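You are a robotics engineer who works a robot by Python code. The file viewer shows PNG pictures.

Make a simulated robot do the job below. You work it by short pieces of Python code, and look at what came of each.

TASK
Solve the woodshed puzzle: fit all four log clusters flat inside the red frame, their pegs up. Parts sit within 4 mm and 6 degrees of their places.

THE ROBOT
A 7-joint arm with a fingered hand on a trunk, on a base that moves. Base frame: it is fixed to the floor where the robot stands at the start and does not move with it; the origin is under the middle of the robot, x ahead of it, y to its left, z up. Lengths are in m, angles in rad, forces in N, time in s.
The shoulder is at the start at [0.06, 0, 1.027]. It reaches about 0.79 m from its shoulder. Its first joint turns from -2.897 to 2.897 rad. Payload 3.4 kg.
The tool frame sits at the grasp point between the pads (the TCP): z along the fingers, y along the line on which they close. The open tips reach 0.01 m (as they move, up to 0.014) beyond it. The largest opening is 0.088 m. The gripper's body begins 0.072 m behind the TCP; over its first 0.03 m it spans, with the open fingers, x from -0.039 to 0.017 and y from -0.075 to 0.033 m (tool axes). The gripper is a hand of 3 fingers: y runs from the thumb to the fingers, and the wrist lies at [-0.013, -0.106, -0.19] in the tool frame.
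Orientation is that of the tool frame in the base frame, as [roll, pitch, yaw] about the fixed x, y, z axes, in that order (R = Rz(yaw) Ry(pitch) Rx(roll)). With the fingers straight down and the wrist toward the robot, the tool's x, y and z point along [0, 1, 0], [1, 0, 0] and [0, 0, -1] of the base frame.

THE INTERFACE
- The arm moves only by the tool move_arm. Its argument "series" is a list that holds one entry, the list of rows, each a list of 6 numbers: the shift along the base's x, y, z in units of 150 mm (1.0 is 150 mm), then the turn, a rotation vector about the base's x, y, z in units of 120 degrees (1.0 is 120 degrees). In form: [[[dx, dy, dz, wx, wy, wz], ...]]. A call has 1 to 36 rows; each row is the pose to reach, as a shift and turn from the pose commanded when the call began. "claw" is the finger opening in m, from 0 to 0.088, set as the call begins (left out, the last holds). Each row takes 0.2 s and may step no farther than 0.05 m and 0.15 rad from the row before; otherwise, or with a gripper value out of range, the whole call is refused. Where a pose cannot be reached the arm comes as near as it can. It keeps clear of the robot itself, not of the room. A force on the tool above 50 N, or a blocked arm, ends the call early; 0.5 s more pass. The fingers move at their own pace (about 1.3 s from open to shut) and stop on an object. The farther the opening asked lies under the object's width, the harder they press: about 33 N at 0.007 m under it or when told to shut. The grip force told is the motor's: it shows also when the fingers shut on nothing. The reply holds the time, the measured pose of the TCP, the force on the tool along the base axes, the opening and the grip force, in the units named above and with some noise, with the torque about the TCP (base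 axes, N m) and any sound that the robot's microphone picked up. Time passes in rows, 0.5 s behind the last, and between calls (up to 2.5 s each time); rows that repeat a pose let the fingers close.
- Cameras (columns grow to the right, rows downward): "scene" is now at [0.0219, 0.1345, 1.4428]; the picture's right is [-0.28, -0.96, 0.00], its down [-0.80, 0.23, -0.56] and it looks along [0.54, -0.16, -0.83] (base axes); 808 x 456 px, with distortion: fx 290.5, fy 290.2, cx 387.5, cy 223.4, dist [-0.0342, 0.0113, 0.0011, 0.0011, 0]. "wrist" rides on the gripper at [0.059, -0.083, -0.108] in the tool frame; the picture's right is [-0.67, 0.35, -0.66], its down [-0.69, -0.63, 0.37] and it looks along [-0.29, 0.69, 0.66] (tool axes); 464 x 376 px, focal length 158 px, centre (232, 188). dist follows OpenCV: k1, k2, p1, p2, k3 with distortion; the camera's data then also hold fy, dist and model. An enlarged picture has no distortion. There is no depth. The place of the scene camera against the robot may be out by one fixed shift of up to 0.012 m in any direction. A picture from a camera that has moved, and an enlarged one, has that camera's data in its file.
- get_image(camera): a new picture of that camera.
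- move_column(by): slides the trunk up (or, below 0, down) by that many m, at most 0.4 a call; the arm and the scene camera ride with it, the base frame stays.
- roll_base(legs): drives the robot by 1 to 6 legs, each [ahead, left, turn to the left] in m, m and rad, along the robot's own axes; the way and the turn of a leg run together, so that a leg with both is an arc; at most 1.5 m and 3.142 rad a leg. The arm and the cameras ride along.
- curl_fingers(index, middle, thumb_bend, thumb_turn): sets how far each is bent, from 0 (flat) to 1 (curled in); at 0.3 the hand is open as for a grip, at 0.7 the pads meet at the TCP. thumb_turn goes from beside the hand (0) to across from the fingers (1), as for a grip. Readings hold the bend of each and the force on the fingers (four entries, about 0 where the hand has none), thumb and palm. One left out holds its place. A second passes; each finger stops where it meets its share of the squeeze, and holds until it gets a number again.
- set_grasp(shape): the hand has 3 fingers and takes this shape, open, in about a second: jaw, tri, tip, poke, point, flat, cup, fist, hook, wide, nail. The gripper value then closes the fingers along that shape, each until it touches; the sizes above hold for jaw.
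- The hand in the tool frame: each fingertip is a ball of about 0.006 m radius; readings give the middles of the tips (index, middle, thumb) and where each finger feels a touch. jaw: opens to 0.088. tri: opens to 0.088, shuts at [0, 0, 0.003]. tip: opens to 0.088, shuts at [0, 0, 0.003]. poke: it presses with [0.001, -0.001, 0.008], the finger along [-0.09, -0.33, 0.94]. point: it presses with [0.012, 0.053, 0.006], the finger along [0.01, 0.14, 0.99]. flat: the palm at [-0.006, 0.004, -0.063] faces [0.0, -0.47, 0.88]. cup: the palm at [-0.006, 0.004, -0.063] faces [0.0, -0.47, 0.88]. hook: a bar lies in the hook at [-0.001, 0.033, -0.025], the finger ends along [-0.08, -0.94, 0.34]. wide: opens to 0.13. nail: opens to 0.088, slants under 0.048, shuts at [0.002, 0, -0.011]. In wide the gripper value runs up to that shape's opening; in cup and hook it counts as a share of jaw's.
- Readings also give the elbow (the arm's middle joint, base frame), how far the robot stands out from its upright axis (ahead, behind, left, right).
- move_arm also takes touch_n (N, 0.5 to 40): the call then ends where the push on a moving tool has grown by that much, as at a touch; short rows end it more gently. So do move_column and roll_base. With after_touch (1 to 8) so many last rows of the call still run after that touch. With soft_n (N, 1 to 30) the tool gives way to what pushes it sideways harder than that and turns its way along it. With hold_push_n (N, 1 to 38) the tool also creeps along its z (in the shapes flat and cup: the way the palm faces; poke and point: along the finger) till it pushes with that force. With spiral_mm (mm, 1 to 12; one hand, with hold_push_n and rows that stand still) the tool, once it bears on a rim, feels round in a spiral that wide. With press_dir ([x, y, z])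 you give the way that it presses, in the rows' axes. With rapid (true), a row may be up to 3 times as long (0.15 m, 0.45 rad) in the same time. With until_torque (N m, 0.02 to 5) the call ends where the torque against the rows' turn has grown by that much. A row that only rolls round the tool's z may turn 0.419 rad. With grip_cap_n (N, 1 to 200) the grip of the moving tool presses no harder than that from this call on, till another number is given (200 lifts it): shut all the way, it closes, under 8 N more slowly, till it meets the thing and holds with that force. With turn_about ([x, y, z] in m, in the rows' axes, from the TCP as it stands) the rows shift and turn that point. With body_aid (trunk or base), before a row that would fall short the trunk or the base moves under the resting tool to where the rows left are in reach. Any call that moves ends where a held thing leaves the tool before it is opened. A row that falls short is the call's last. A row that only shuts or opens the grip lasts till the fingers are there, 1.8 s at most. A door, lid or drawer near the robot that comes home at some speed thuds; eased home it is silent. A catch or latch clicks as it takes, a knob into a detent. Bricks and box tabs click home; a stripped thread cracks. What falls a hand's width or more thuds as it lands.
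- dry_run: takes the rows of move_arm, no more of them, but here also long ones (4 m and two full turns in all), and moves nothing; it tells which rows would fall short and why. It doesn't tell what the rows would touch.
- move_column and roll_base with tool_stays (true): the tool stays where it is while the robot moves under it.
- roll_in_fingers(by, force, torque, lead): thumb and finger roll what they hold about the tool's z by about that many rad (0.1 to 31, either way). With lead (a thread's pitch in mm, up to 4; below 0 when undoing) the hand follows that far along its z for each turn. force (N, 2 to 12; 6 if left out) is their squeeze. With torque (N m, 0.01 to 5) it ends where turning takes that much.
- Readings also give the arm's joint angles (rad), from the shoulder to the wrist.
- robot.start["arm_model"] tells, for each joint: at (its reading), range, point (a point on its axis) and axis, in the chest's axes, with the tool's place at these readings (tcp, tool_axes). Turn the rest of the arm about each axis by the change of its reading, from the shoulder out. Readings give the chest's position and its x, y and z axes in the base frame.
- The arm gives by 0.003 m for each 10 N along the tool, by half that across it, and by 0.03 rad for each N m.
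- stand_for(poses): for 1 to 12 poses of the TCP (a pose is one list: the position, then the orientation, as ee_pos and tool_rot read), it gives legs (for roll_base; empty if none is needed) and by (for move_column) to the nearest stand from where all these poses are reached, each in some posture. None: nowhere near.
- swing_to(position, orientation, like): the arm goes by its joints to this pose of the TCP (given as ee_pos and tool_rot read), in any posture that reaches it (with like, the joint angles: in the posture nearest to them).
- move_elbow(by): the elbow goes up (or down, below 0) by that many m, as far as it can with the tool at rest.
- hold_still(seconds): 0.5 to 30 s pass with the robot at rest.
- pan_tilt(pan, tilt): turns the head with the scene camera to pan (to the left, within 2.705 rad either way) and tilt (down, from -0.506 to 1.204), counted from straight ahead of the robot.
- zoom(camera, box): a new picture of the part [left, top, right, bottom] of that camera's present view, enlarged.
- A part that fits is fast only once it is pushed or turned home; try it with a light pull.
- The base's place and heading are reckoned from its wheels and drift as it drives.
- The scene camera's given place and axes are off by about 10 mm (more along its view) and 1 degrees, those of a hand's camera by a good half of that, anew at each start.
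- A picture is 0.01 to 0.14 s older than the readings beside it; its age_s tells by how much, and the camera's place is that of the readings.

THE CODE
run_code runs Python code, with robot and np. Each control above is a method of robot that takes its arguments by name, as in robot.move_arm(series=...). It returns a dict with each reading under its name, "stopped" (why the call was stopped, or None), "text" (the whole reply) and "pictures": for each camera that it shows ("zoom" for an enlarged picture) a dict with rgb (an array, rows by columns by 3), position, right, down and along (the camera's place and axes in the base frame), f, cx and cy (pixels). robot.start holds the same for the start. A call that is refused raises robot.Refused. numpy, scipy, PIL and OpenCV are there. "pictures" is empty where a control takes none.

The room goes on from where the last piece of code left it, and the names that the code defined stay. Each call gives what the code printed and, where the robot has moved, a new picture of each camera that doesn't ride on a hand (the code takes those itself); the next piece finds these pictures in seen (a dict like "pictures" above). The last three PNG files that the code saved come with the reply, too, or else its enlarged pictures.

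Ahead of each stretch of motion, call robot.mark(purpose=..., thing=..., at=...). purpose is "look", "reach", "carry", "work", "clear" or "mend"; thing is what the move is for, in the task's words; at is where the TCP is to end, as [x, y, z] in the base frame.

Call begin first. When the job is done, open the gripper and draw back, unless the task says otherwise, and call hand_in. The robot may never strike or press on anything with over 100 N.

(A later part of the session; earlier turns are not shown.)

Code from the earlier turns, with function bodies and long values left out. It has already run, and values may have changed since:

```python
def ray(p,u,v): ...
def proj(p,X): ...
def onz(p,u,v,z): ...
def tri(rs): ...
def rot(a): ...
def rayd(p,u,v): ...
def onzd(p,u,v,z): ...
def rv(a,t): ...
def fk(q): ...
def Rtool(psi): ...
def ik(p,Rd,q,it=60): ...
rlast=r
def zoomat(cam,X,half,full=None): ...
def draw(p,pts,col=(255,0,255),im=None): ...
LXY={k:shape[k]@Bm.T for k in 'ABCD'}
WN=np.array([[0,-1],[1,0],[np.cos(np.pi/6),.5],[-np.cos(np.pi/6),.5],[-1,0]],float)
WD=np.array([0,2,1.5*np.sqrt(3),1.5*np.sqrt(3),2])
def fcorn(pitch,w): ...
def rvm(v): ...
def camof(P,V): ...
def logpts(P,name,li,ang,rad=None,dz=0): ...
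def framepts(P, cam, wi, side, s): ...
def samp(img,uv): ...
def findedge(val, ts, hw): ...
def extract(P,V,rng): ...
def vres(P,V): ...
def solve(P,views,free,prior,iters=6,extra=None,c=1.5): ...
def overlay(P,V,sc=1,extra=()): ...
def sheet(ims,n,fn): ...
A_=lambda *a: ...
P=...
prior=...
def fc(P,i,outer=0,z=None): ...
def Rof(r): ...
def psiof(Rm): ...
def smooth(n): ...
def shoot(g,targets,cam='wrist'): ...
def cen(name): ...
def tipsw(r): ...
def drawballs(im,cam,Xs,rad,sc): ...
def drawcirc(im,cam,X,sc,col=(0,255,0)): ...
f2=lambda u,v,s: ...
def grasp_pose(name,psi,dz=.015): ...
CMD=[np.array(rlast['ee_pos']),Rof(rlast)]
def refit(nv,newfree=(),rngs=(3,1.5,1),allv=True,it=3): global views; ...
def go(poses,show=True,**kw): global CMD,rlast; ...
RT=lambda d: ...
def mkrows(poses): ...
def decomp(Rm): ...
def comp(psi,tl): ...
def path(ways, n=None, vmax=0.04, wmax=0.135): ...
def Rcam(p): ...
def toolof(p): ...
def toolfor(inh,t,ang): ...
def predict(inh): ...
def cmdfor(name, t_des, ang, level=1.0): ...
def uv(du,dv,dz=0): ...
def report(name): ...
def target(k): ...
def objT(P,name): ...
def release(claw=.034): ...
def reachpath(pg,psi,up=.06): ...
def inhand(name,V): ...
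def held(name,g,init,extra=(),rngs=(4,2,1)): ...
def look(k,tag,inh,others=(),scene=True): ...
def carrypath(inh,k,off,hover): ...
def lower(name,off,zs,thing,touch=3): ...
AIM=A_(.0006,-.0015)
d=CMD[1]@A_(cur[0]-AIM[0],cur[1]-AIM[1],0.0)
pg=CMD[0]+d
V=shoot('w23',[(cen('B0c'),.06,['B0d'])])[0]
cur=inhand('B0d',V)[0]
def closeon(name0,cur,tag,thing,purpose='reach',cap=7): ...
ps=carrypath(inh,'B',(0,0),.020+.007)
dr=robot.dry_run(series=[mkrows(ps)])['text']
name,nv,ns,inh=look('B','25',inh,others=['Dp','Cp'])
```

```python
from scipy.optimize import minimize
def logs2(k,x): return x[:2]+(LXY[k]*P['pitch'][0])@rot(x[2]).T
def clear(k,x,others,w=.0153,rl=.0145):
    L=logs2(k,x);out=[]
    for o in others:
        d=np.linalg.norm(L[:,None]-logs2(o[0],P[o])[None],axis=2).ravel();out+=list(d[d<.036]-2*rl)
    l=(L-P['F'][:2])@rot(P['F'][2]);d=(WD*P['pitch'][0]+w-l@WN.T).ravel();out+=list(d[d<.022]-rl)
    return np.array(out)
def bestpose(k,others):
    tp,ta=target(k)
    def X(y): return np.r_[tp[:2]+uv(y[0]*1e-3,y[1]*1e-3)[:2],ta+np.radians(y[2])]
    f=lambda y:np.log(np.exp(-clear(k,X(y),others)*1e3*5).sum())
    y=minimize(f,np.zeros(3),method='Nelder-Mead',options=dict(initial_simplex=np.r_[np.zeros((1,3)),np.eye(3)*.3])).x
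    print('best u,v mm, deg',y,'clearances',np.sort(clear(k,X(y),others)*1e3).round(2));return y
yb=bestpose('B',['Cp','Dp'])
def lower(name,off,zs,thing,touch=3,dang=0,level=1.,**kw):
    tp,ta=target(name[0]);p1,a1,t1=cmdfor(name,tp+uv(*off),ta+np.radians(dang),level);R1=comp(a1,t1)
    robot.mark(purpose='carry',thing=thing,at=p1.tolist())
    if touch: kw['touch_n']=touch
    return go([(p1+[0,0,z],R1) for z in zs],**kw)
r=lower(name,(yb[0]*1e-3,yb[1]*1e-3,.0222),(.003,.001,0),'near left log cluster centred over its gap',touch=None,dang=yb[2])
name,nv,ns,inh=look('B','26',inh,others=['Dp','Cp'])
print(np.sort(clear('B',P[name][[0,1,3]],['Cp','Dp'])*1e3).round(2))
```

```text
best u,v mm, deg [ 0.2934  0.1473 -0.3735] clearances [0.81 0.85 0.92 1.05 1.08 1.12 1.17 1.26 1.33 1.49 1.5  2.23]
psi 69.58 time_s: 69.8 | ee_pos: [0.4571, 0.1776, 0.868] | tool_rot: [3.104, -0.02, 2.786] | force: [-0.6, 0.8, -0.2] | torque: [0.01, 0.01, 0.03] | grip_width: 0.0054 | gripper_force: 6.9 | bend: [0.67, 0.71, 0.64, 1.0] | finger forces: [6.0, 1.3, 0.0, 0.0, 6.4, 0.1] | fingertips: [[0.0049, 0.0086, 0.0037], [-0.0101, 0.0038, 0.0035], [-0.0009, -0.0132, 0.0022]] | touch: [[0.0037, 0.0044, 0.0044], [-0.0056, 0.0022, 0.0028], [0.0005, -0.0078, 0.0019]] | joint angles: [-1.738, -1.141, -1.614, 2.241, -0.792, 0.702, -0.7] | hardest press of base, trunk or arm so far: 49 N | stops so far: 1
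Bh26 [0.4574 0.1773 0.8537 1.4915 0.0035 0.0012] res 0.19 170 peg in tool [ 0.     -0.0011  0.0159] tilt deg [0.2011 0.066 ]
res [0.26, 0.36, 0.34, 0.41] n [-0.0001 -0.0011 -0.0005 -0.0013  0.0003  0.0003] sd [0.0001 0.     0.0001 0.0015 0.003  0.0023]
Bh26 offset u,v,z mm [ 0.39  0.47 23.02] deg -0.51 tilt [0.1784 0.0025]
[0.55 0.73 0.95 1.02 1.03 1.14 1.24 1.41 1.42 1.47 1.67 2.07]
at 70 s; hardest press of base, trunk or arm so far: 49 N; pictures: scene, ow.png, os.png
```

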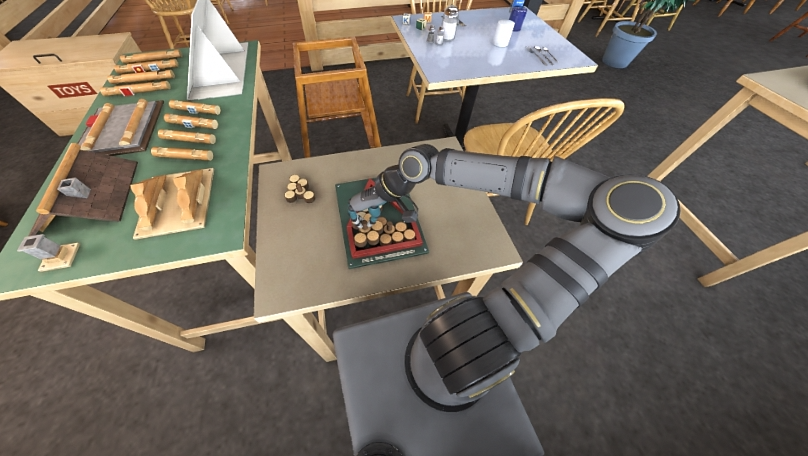

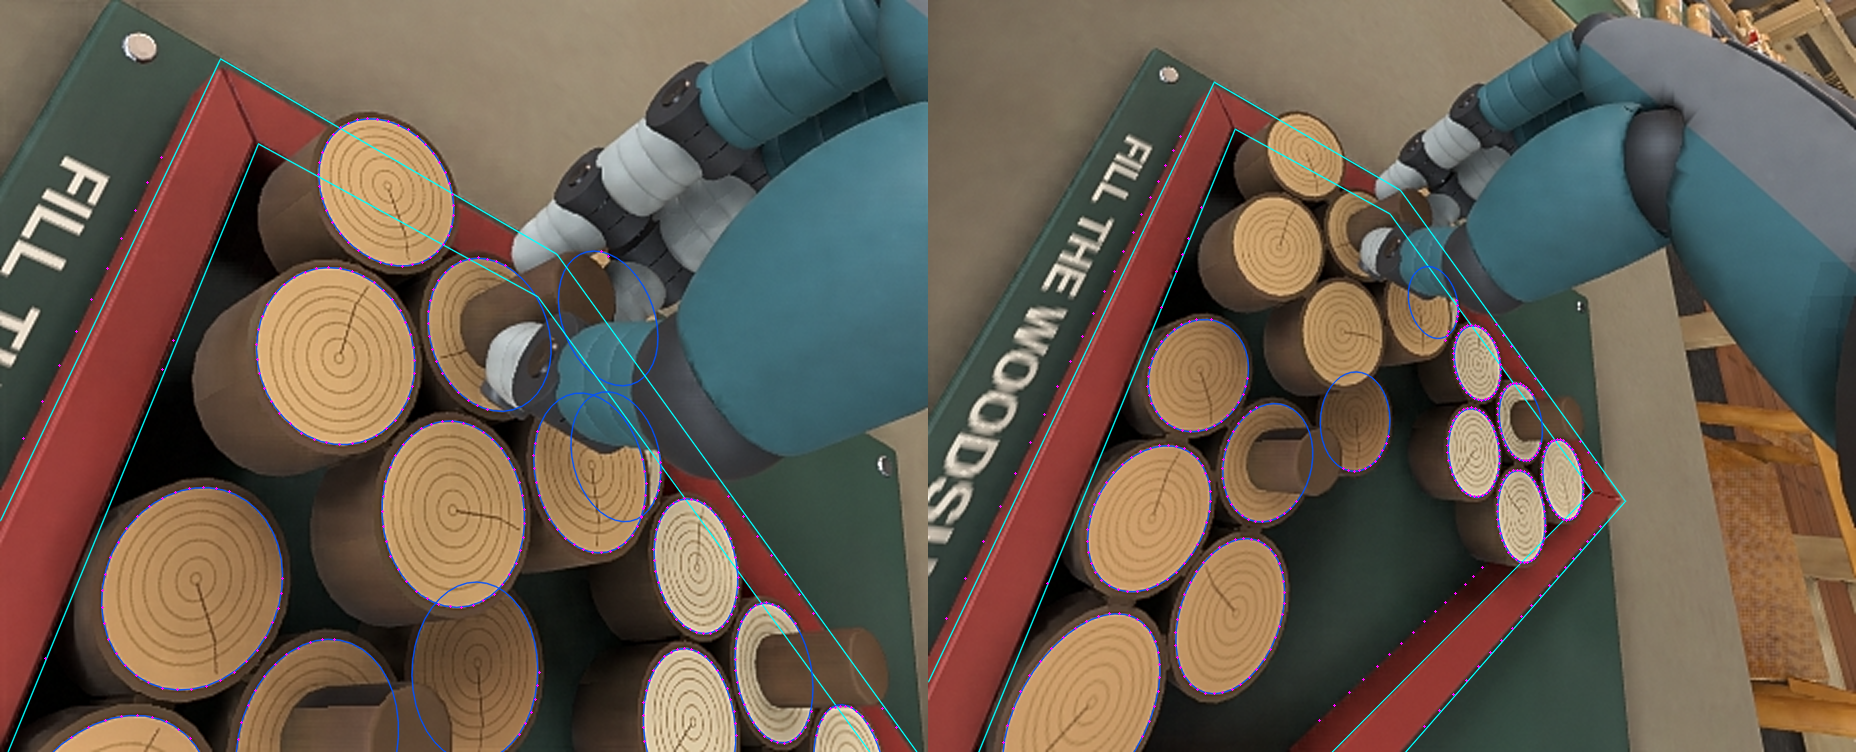

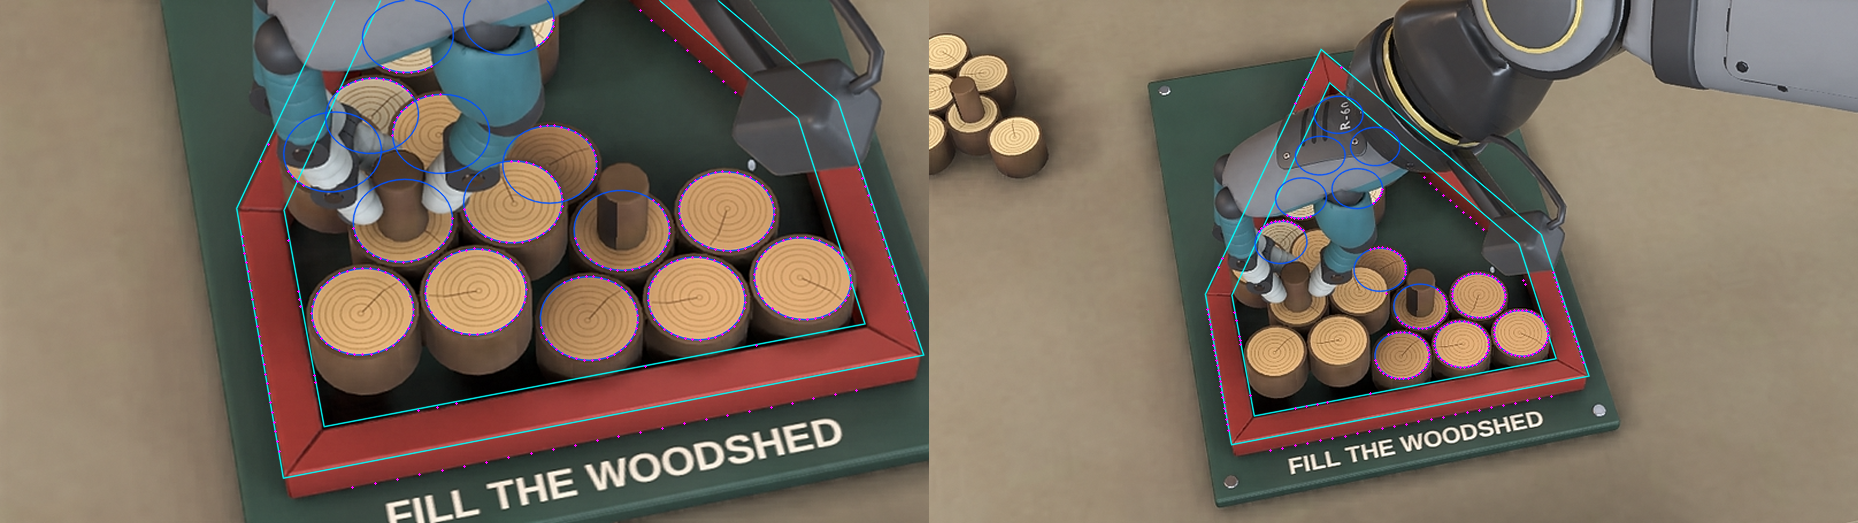

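```python
r=lower(name,(yb[0]*1e-3,yb[1]*1e-3,.011),(.009,.006,.003,0),'near left log cluster into its gap',touch=2,dang=yb[2],level=0)
name,nv,ns,inh=look('B','27',inh,others=['Dp','Cp'])
print(np.sort(clear('B',P[name][[0,1,3]],['Cp','Dp'])*1e3).round(2))
```

```text
psi 69.58 time_s: 72.0 | ee_pos: [0.4574, 0.178, 0.8562] | tool_rot: [3.104, -0.02, 2.786] | force: [-0.8, -0.6, -0.2] | torque: [-0.06, -0.02, -0.02] | grip_width: 0.0054 | gripper_force: 7.4 | bend: [0.69, 0.71, 0.64, 1.0] | finger forces: [5.8, 0.5, 0.0, 0.0, 6.7, 0.0] | fingertips: [[0.0059, 0.0072, 0.0041], [-0.0101, 0.0038, 0.0035], [-0.0009, -0.0132, 0.0022]] | touch: [[0.0034, 0.0043, 0.0037], [-0.0042, 0.0017, 0.0028], [-0.0005, -0.0095, 0.003]] | joint angles: [-1.754, -1.147, -1.656, 2.246, -0.815, 0.668, -0.705] | hardest press of base, trunk or arm so far: 49 N | stops so far: 1
Bh27 [ 0.4564  0.1768  0.8419  1.5262  0.011  -0.0035] res 0.2 166 peg in tool [ 0.0004 -0.0016  0.0158] tilt deg [ 0.6318 -0.1978]
res [0.27, 0.36, 0.3, 0.33] n [ 0.     -0.0003 -0.0009 -0.0018 -0.0008  0.0017] sd [0.0001 0.     0.0001 0.0015 0.0031 0.0023]
Bh27 offset u,v,z mm [ 0.11 -0.3  10.74] deg 1.51 tilt [ 0.5262 -0.3276]
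[0.12 0.23 0.45 0.66 0.83 0.91 1.53 1.6  1.68 2.06 2.21 2.44]
at 72 s; hardest press of base, trunk or arm so far: 49 N; pictures: scene, ow.png, os.png
```

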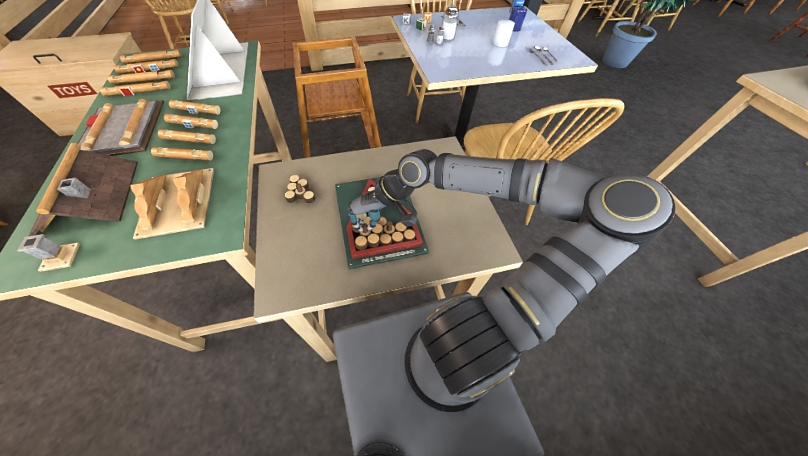

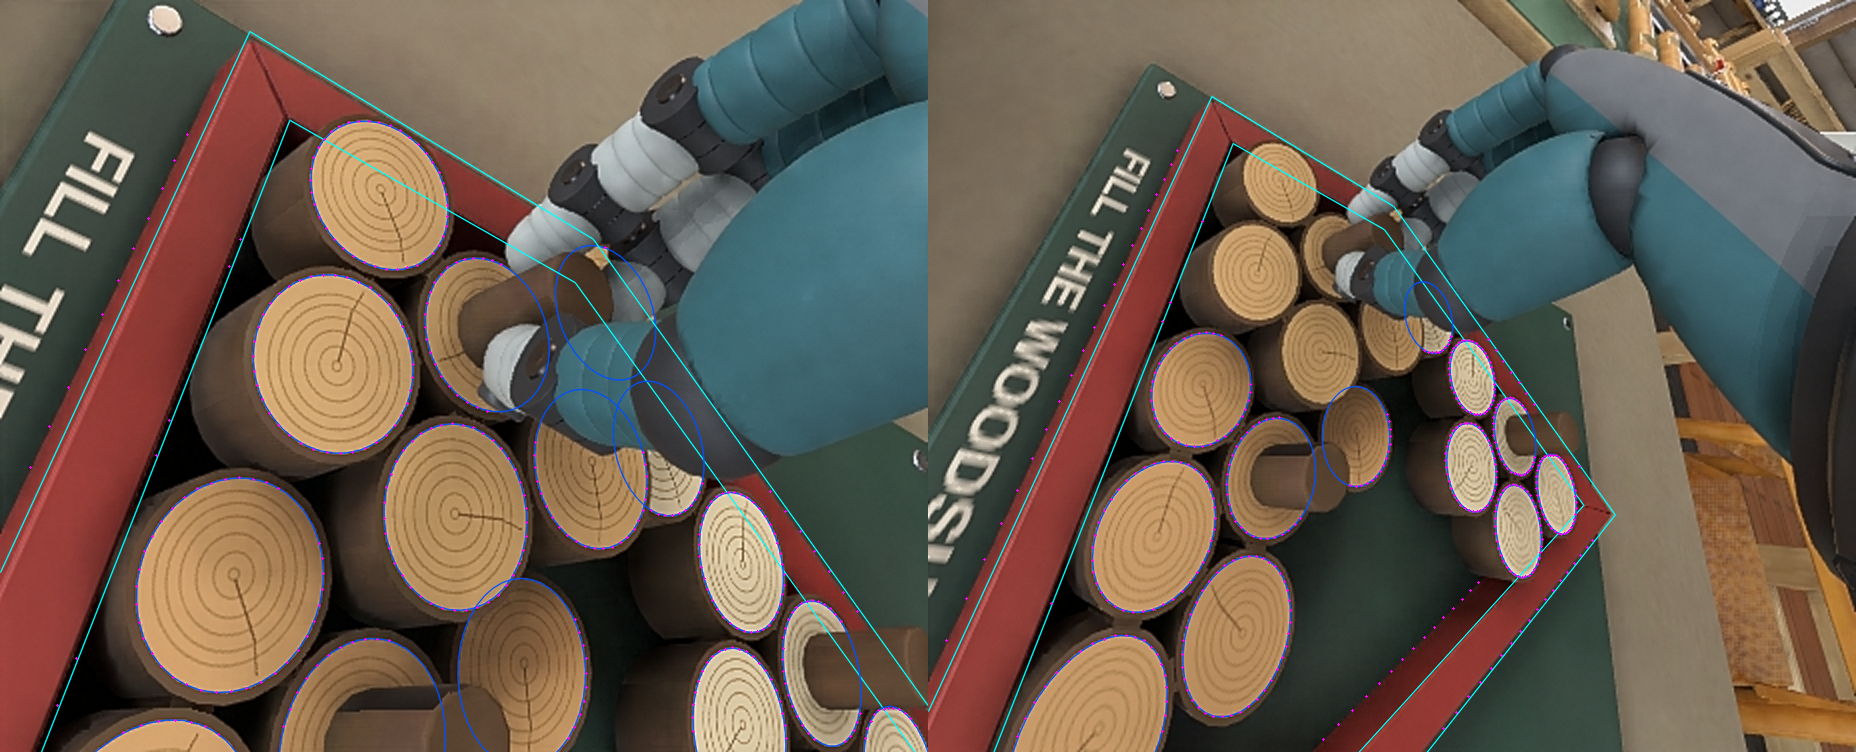

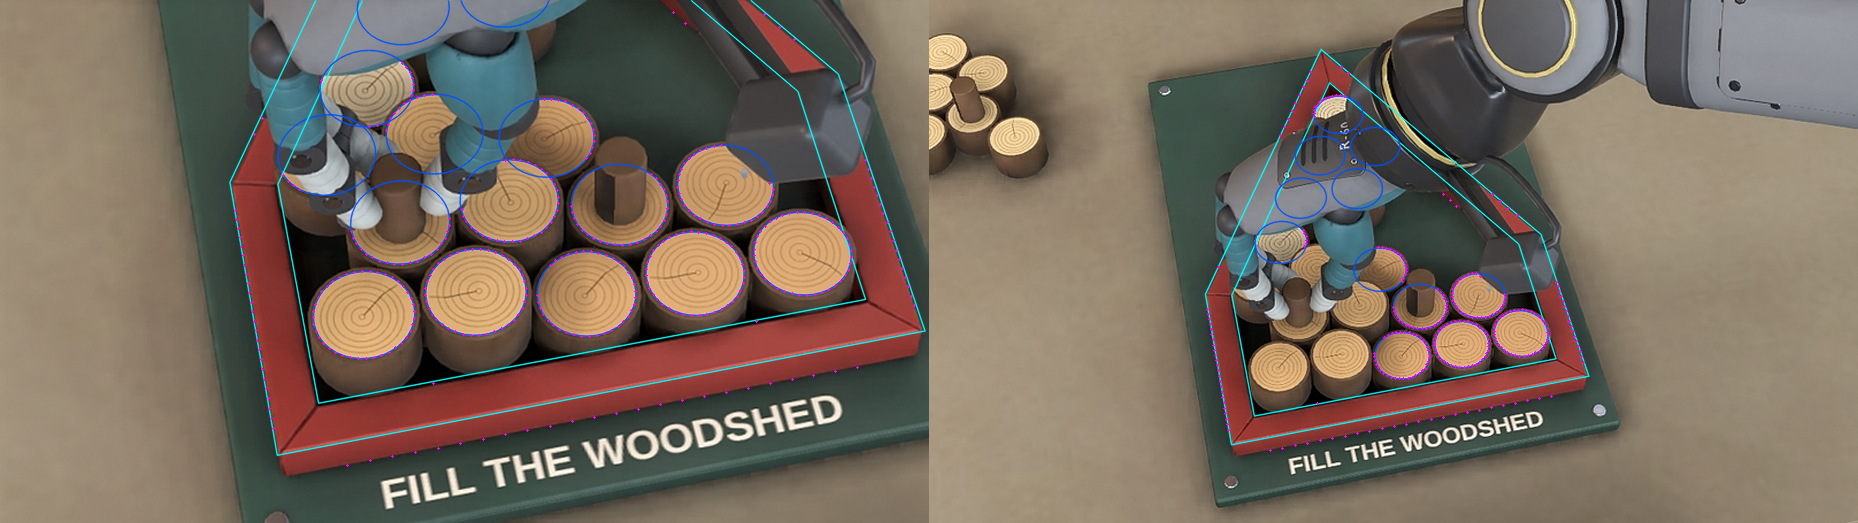

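```python
r=lower(name,(-.0001,-.0003,-.0006),(.008,.005,.002,0),'near left log cluster down on the floor of the frame',touch=3,dang=.3,level=.7)
name,nv,ns,inh=look('B','28',inh,others=['Dp','Cp'])
print(np.sort(clear('B',P[name][[0,1,3]],['Cp','Dp'])*1e3).round(2))
```

```text
psi 68.33 time_s: 73.3 | ee_pos: [0.4574, 0.179, 0.8458] | tool_rot: [3.112, -0.019, 2.764] | force: [1.3, 0.3, 0.9] | torque: [-0.03, -0.01, -0.02] | grip_width: 0.0048 | gripper_force: 6.3 | bend: [0.69, 0.71, 0.64, 1.0] | finger forces: [6.2, 0.5, 0.0, 0.1, 6.4, 0.0] | fingertips: [[0.0059, 0.0072, 0.0041], [-0.0101, 0.0038, 0.0035], [-0.0001, -0.0131, 0.0038]] | touch: [[0.0049, 0.0045, 0.0027], [-0.0051, 0.0015, 0.0036], [0.0003, -0.0086, 0.0029]] | joint angles: [-1.77, -1.131, -1.695, 2.258, -0.838, 0.625, -0.682] | hardest press of base, trunk or arm so far: 49 N | stops so far: 1
Bh28 [ 0.4569  0.1781  0.8303  1.5031  0.0048 -0.0034] res 0.21 166 peg in tool [ 0.0004 -0.0015  0.0157] tilt deg [ 0.2771 -0.1947]
res [0.26, 0.39, 0.31, 0.37] n [-0.0008 -0.0009  0.0001 -0.0004 -0.0007 -0.0027] sd [0.0001 0.     0.0001 0.0015 0.003  0.0024]
Bh28 offset u,v,z mm [-0.52 -0.77  0.21] deg -0.03 tilt [ 0.2633 -0.2728]
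[0.03 0.04 0.27 0.29 0.74 1.29 1.86 2.13 2.14 2.15 2.46 2.47]
at 73 s; hardest press of base, trunk or arm so far: 49 N; pictures: scene, ow.png, os.png
```

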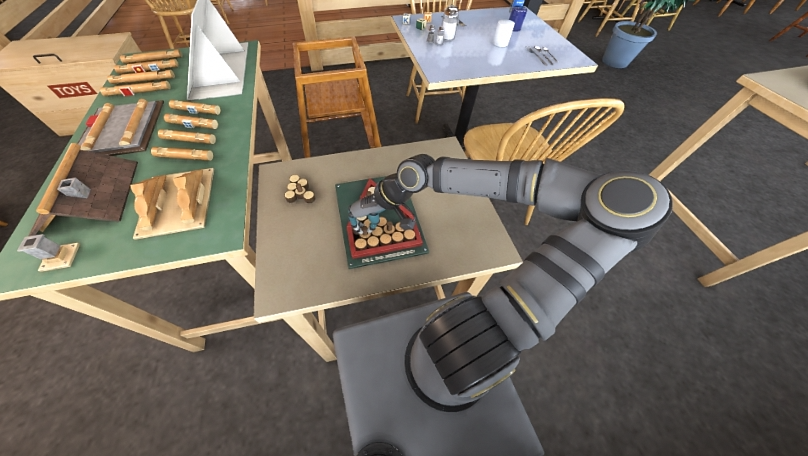

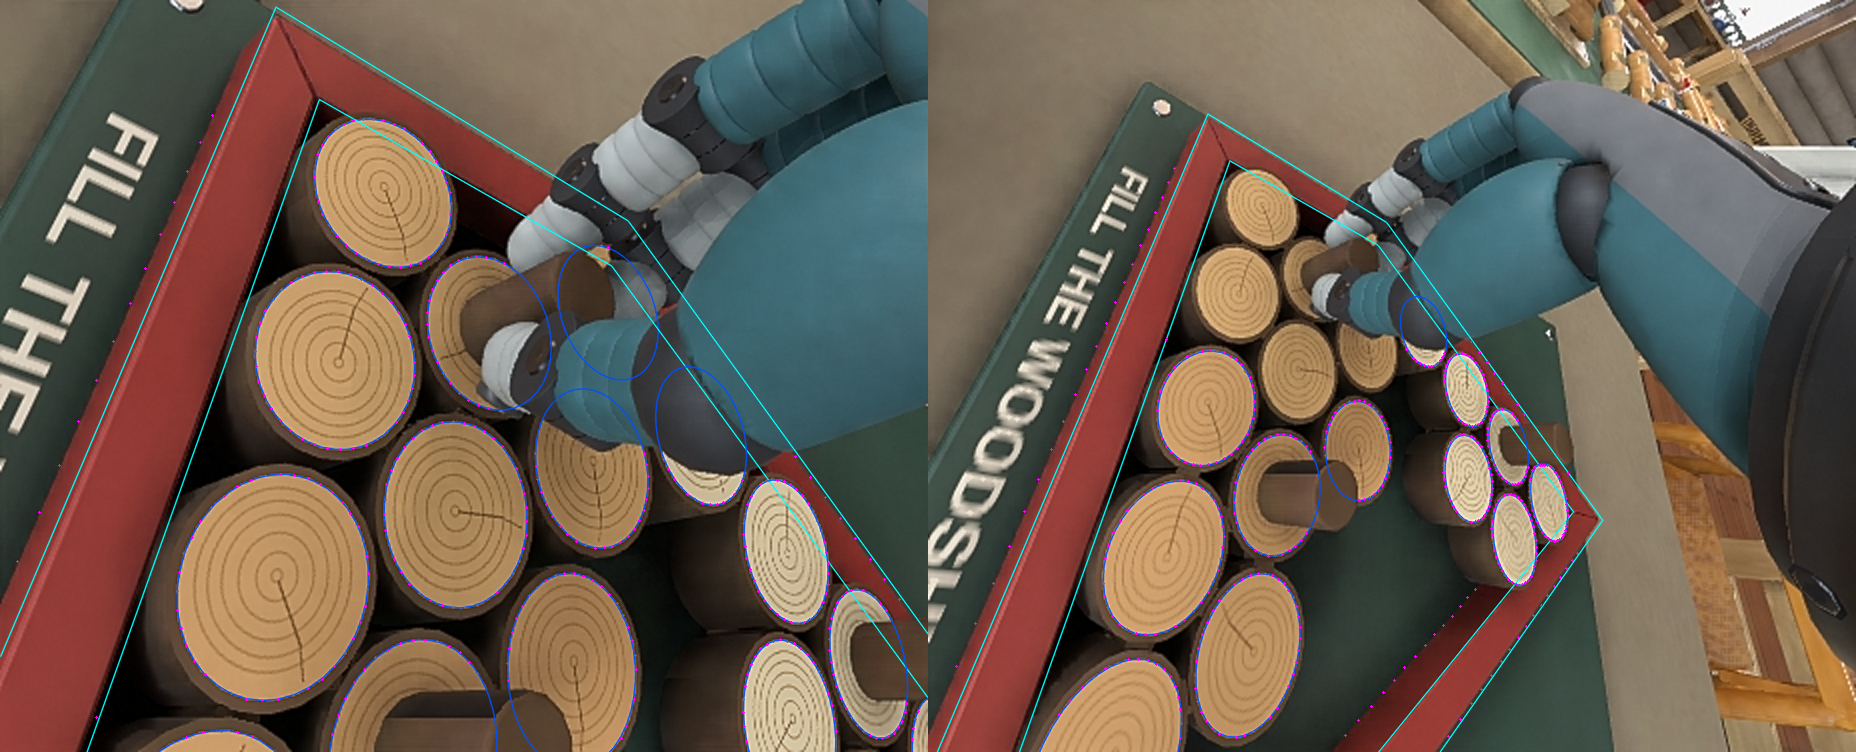

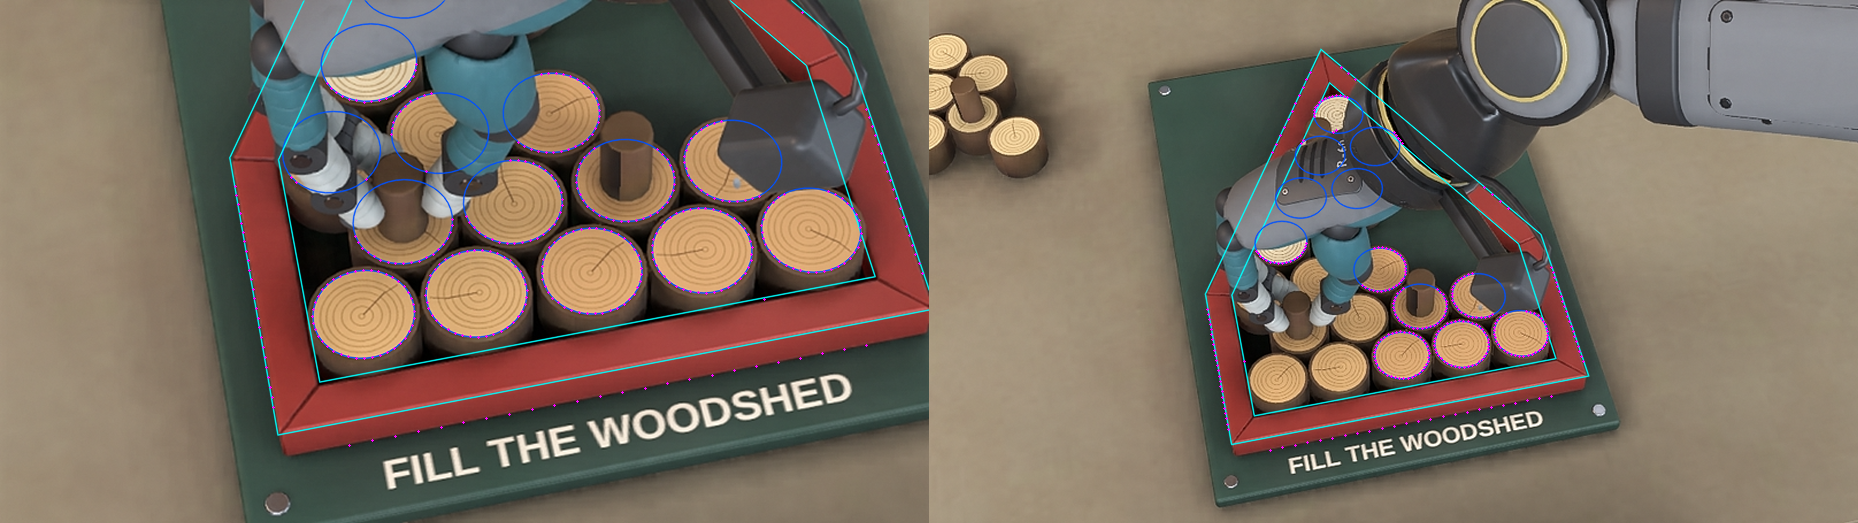

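```python
P['Bp']=P[name][[0,1,3]].copy()
PEG=np.r_[AIM,0]
tp,ta=target('A')
for dg in (15,25,35,45):
    psi=np.radians(dg);pg=grasp_pose('A0',psi,.0155)
    ps=reachpath(pg,psi)
    a2=psi+ta-P['A0'][2]
    test=ps+[(pg+[0,0,.05],Rtool(psi)),((pg+tp)/2+[0,0,.07],Rtool((psi+a2)/2)),(tp+[0,0,.05],Rtool(a2)),(tp+[0,0,.015],Rtool(a2))]
    dr=robot.dry_run(series=[mkrows(test)])['text'];print(dg,np.degrees(a2),len(ps),dr)
```

```text
15 -120.65123669262334 13 every row is in reach
fingertips at the last pose, as now bent (base frame): [[0.505, 0.104, 0.841], [0.493, 0.114, 0.842], [0.51, 0.124, 0.842]]
25 -110.65123669262336 13 every row is in reach
fingertips at the last pose, as now bent (base frame): [[0.507, 0.104, 0.841], [0.493, 0.113, 0.842], [0.508, 0.125, 0.842]]
35 -100.65123669262334 13 every row is in reach
fingertips at the last pose, as now bent (base frame): [[0.508, 0.105, 0.841], [0.493, 0.111, 0.842], [0.506, 0.126, 0.842]]
45 -90.65123669262334 13 every row is in reach
fingertips at the last pose, as now bent (base frame): [[0.51, 0.106, 0.841], [0.494, 0.109, 0.842], [0.504, 0.126, 0.842]]
at 73 s; hardest press of base, trunk or arm so far: 49 N; pictures: scene
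```

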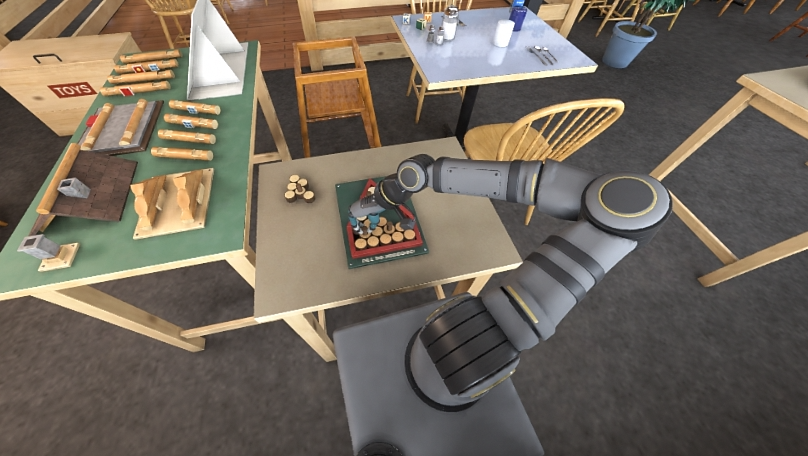

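```python
psi=np.radians(25);pg=grasp_pose('A0',psi,.0155);ps=reachpath(pg,psi)
print(np.array([np.r_[p,np.degrees(decomp(Rm)[0])] for p,Rm in ps]))
robot.mark(purpose='clear',thing='near left log cluster',at=ps[1][0].tolist())
r=release()
robot.mark(purpose='reach',thing='peg of the far left log cluster',at=pg.tolist())
r=go(ps);print(r['elbow'])
nv=shoot('w29',[(cen('A0'),.06,['A0']),(cen('F'),.15,['F','Dp','Cp','Bp'])])
ns=shoot('s29',[(cen('F'),.135,['F','Dp','Cp','Bp']),(cen('Bp'),.07,['F','Bp']),(cen('Cp'),.07,['F','Cp']),(cen('Dp'),.07,['F','Dp'])],cam='scene')
sheet([overlay(P,nv[0],2),overlay(P,ns[0],1.15)],2,'ow.png')
```

```text
[[ 0.4584  0.1792  0.8508 68.366 ]
 [ 0.4584  0.1792  0.8648 68.366 ]
 [ 0.4584  0.1792  0.8795 67.0906]
 [ 0.4696  0.1872  0.8959 63.4635]
 [ 0.4929  0.2038  0.9021 58.3308]
 [ 0.5205  0.2234  0.905  52.6475]
 [ 0.5504  0.2446  0.9061 46.6614]
 [ 0.5811  0.2664  0.906  40.5557]
 [ 0.611   0.2877  0.9039 34.5126]
 [ 0.6381  0.3069  0.8975 28.8113]
 [ 0.6488  0.3145  0.8752 25.6421]
 [ 0.6488  0.3145  0.8523 25.0244]
 [ 0.6488  0.3145  0.8376 25.    ]]
psi 68.45 time_s: 74.8 | ee_pos: [0.459, 0.179, 0.8449] | tool_rot: [3.114, -0.019, 2.766] | force: [0.3, 0.6, 0.0] | mean force: [0.45, 0.03, 0.4] | torque: [-0.03, 0.0, -0.01] | grip_width: 0.0305 | gripper_force: 0.0 | bend: [0.54, 0.54, 0.55, 1.0] | finger forces: [0.0, 0.1, 0.0, 0.1, 0.0, 0.1] | fingertips: [[0.0042, 0.0228, 0.0043], [-0.0096, 0.0225, 0.0036], [0.0001, -0.0245, 0.0036]] | joint angles: [-1.772, -1.133, -1.698, 2.257, -0.84, 0.625, -0.682] | hardest press of base, trunk or arm so far: 49 N | stops so far: 1
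psi 25.05 time_s: 78.0 | ee_pos: [0.6483, 0.3158, 0.837] | tool_rot: [3.14, 0.003, 2.008] | force: [-0.3, 0.0, 0.0] | torque: [-0.03, -0.02, -0.01] | grip_width: 0.0305 | gripper_force: 0.0 | bend: [0.54, 0.54, 0.55, 1.0] | finger forces: [0.0, 0.0, 0.1, 0.0, 0.0, 0.1] | fingertips: [[0.0042, 0.0228, 0.0043], [-0.0096, 0.0225, 0.0036], [0.0001, -0.0245, 0.0036]] | joint angles: [-2.824, -0.988, -2.183, 1.545, -1.384, 0.538, 0.778] | hardest press of base, trunk or arm so far: 49 N | stops so far: 1
[0.3493, 0.0642, 1.1561]
at 78 s; hardest press of base, trunk or arm so far: 49 N; pictures: scene, ow.png
```

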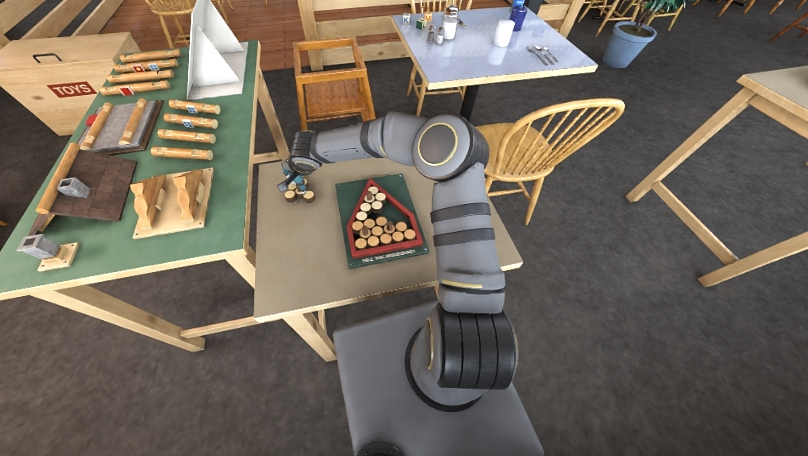

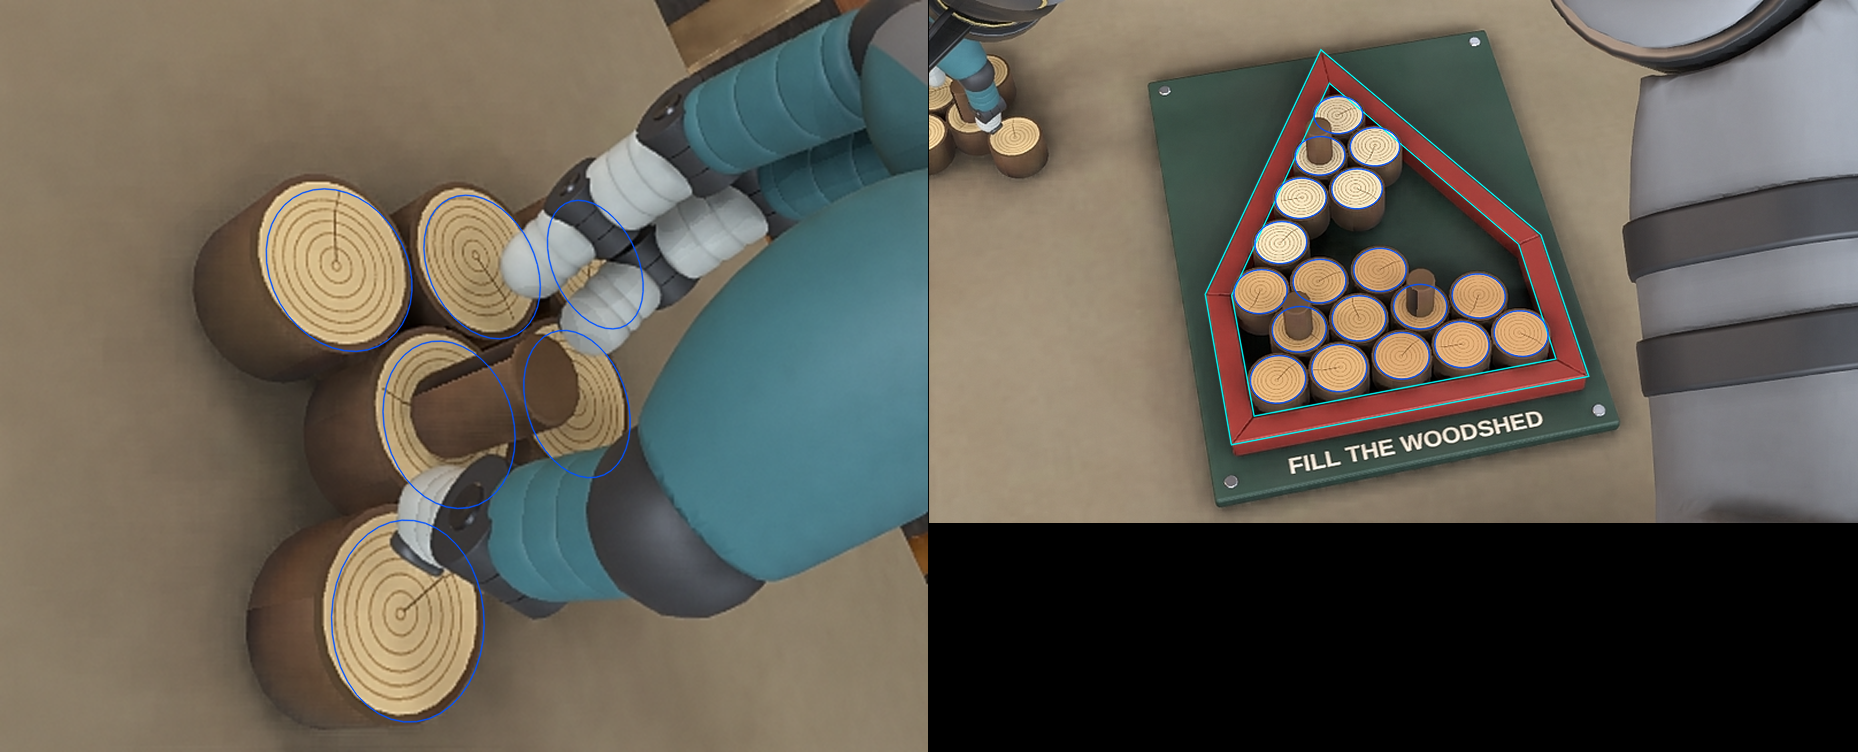

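```python
sd=refit(nv+ns,['Bp'])
for k in ['A0','F','zt','zb','pitch','n_w29']: print(k,P[k],sd[k])
for k in('Dp','Cp','Bp'): report(k)
ya=bestpose('A',['Bp','Cp','Dp'])
inh0=inhand('A0',nv[0]);cur=inh0[0];print('A peg in tool',cur)
ps=carrypath(inh0,'A',ya[:2]*1e-3,.027)
dr=robot.dry_run(series=[mkrows(ps+[(ps[-1][0]-[0,0,.028],ps[-1][1])])])['text'];print(len(ps),dr)
q=np.array(rlast['joint angles']);chest=np.array(rlast['chest position']);Rch=np.array(rlast['chest axes']).T
for p_,R_ in ps[::3]+[ps[-1]]:
    q,e=ik(Rch.T@(p_-chest),Rch.T@R_,q,20);print(np.round(q,2),round(e,4),fk(q)[2][3]+chest)
```

```text
med res [0.19, 0.41, 0.28, 0.3, 0.48]
A0 [ 0.6468  0.3149 -0.3197] [0.0003 0.0003 0.0009]
F [ 0.4275  0.1337 -1.6402] [0.0002 0.0002 0.0008]
zt [0.8018] [0.001]
zb [0.8092] [0.001]
pitch [0.03] [0.]
n_w29 [ 0.0002 -0.0008  0.0001 -0.0004 -0.0001 -0.    ] [0.0003 0.0003 0.0002 0.0011 0.0011 0.001 ]
Dp offset u,v,z mm [-0.43  0.74  0.  ] deg -0.14 tilt 
Cp offset u,v,z mm [ 0.58 -0.48  0.  ] deg -0.02 tilt 
Bp offset u,v,z mm [-0.63 -0.79  0.  ] deg -0.01 tilt 
best u,v mm, deg [ 0.0431 -0.303   0.1887] clearances [0.56 0.67 0.77 0.86 0.9  0.96 0.99 1.09 1.36 1.45 1.48 1.64 1.69 1.72 2.   2.15 2.3 ]
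A peg in tool [-0.     -0.0014  0.0158]
30 every row is in reach
fingertips at the last pose, as now bent (base frame): [[0.499, 0.088, 0.841], [0.485, 0.094, 0.841], [0.511, 0.134, 0.842]]
[-2.71 -1.14 -1.97  1.55 -1.58  0.69  0.79] 0.0 [0.3598 0.0384 1.122 ]
[-2.68 -1.15 -1.88  1.55 -1.57  0.77  0.75] 0.0 [0.3575 0.0322 1.1229]
[-2.64 -1.08 -1.83  1.62 -1.6   0.86  0.93] 0.0 [0.3467 0.0268 1.1417]
[-2.6  -1.01 -1.82  1.72 -1.66  0.99  1.25] 0.0 [0.3359 0.0237 1.1583]
[-2.59 -0.95 -1.81  1.79 -1.67  1.17  1.58] 0.0 [0.3281 0.0245 1.1705]
[-2.59 -0.91 -1.82  1.82 -1.61  1.37  1.88] 0.0 [0.3238 0.0285 1.1785]
[-2.61 -0.88 -1.85  1.82 -1.49  1.54  2.15] 0.0 [0.321  0.0327 1.1841]
[-2.61 -0.85 -1.9   1.79 -1.34  1.65  2.39] 0.0 [0.3178 0.0345 1.1889]
[-2.6  -0.83 -1.96  1.76 -1.2   1.7   2.58] 0.0 [0.3141 0.033  1.1925]
[-2.58 -0.82 -2.01  1.75 -1.1   1.72  2.72] 0.0 [0.3124 0.0295 1.1927]
[-2.58 -0.85 -2.05  1.76 -1.08  1.7   2.8 ] 0.0 [0.3169 0.0264 1.1859]
at 78 s; hardest press of base, trunk or arm so far: 49 N; pictures: scene
```

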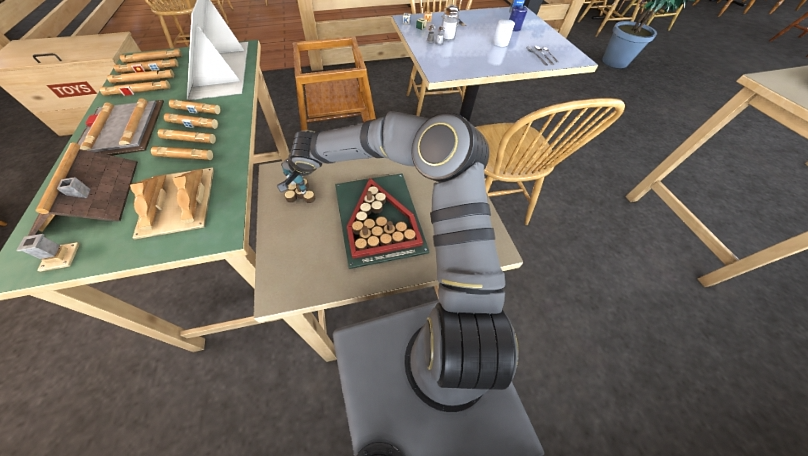

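```python
AIM=A_(.0005,-.0014)
inh=closeon('A0',cur,'30','peg of the far left log cluster')
```

```text
psi 25.05 time_s: 80.4 | ee_pos: [0.6496, 0.315, 0.8368] | tool_rot: [3.14, 0.003, 2.008] | force: [-0.3, 0.3, 0.3] | mean force: [-0.02, 0.15, 0.42] | torque: [0.02, 0.0, 0.01] | grip_width: 0.0025 | gripper_force: 4.9 | bend: [0.66, 0.7, 0.68, 1.0] | finger forces: [4.8, 1.6, 0.0, 0.0, 5.7, 0.0] | fingertips: [[0.0046, 0.0079, 0.0044], [-0.0095, 0.0064, 0.0032], [-0.0003, -0.0125, 0.0031]] | touch: [[0.0035, 0.0044, 0.0045], [-0.0048, 0.0035, 0.0027], [0.0006, -0.0087, 0.0038]] | joint angles: [-2.806, -1.007, -2.155, 1.546, -1.414, 0.555, 0.784] | hardest press of base, trunk or arm so far: 49 N | stops so far: 1
Ah30 [ 0.6489  0.3143  0.8214 -0.2927  0.0018 -0.0009] res 0.19 139 peg in tool [ 0.0001 -0.0007  0.0158] tilt deg [ 0.1054 -0.0533]
at 80 s; hardest press of base, trunk or arm so far: 49 N; pictures: scene, ow.png
```

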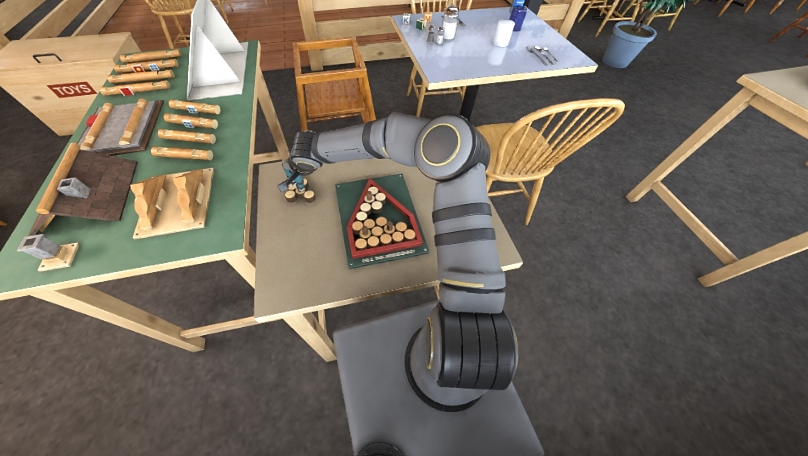

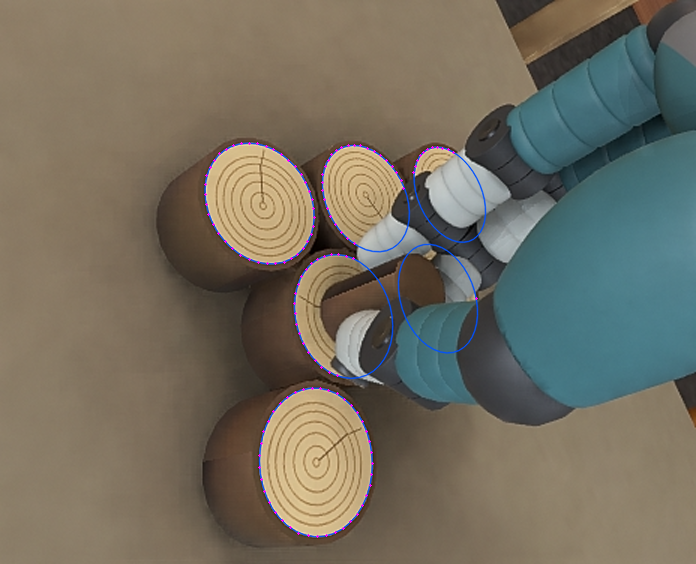

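```python
t,Ro=objT(P,'Ah30');dc=Ro@np.r_[LXY['A'].mean(0),0];dc/=np.linalg.norm(dc)
Rt=Ro@inh[1].T;inhp=(inh[0],Rt.T@rvm(np.cross([0,0,1.],dc)*np.radians(2.8))@Ro)
ps=carrypath(inhp,'A',ya[:2]*1e-3,.028)
print(np.array([np.r_[p,np.degrees(decomp(Rm)[0])] for p,Rm in ps])[[0,4,8,12,-5,-4,-3,-2,-1]])
dr=robot.dry_run(series=[mkrows(ps+[(ps[-1][0]-[0,0,.028],rv(A_(0,0,1),-.05)@ps[-1][1])])])['text'];print(len(ps),dr)
assert dr.startswith('every row')
robot.mark(purpose='carry',thing='far left log cluster to the last gap in the frame',at=ps[-1][0].tolist())
r=go(ps)
name,nv,ns,inh=look('A','31',inhp,others=['Dp','Cp','Bp'])
```

```text
[[   0.649     0.3141    0.8396   25.    ]
 [   0.647     0.3113    0.873    23.1131]
 [   0.6306    0.2886    0.8962    7.5531]
 [   0.6056    0.2541    0.9008  -16.0588]
 [   0.5175    0.1321    0.8972  -99.5326]
 [   0.513     0.1259    0.8947 -103.8053]
 [   0.5091    0.1205    0.8908 -107.4653]
 [   0.506     0.1162    0.8832 -110.4021]
 [   0.5039    0.1134    0.8738 -112.3716]]
30 every row is in reach
fingertips at the last pose, as now bent (base frame): [[0.504, 0.103, 0.842], [0.492, 0.111, 0.843], [0.509, 0.125, 0.842]]
psi -112.37 time_s: 87.0 | ee_pos: [0.503, 0.1134, 0.8738] | tool_rot: [3.088, 0.01, -0.391] | force: [-1.0, 0.4, -1.0] | torque: [-0.01, -0.02, 0.03] | grip_width: 0.0038 | gripper_force: 4.9 | bend: [0.66, 0.7, 0.65, 1.0] | finger forces: [5.5, 1.2, 0.1, 0.0, 5.9, 0.0] | fingertips: [[0.0046, 0.0079, 0.0044], [-0.0095, 0.0064, 0.0032], [-0.0003, -0.0125, 0.0031]] | touch: [[0.0034, 0.0049, 0.0042], [-0.0044, 0.0023, 0.0024], [0.001, -0.0083, 0.0035]] | joint angles: [-2.669, -0.838, -2.135, 1.705, -1.04, 1.726, 2.794] | hardest press of base, trunk or arm so far: 49 N | stops so far: 1
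Ah31 [ 0.5034  0.1149  0.8597 -2.7523  0.0218  0.0199] res 0.17 133 peg in tool [ 0.     -0.0016  0.0158] tilt deg [1.2492 1.1377]
res [0.26, 0.36, 0.23, 0.29] n [-0.0002  0.0001 -0.0009  0.0029  0.0002  0.0014] sd [0.     0.     0.0001 0.0011 0.0016 0.0024]
Ah31 offset u,v,z mm [-1.69 -1.19 28.81] deg -3.63 tilt [1.3988 1.1618]
at 87 s; hardest press of base, trunk or arm so far: 49 N; pictures: scene, ow.png, os.png
```

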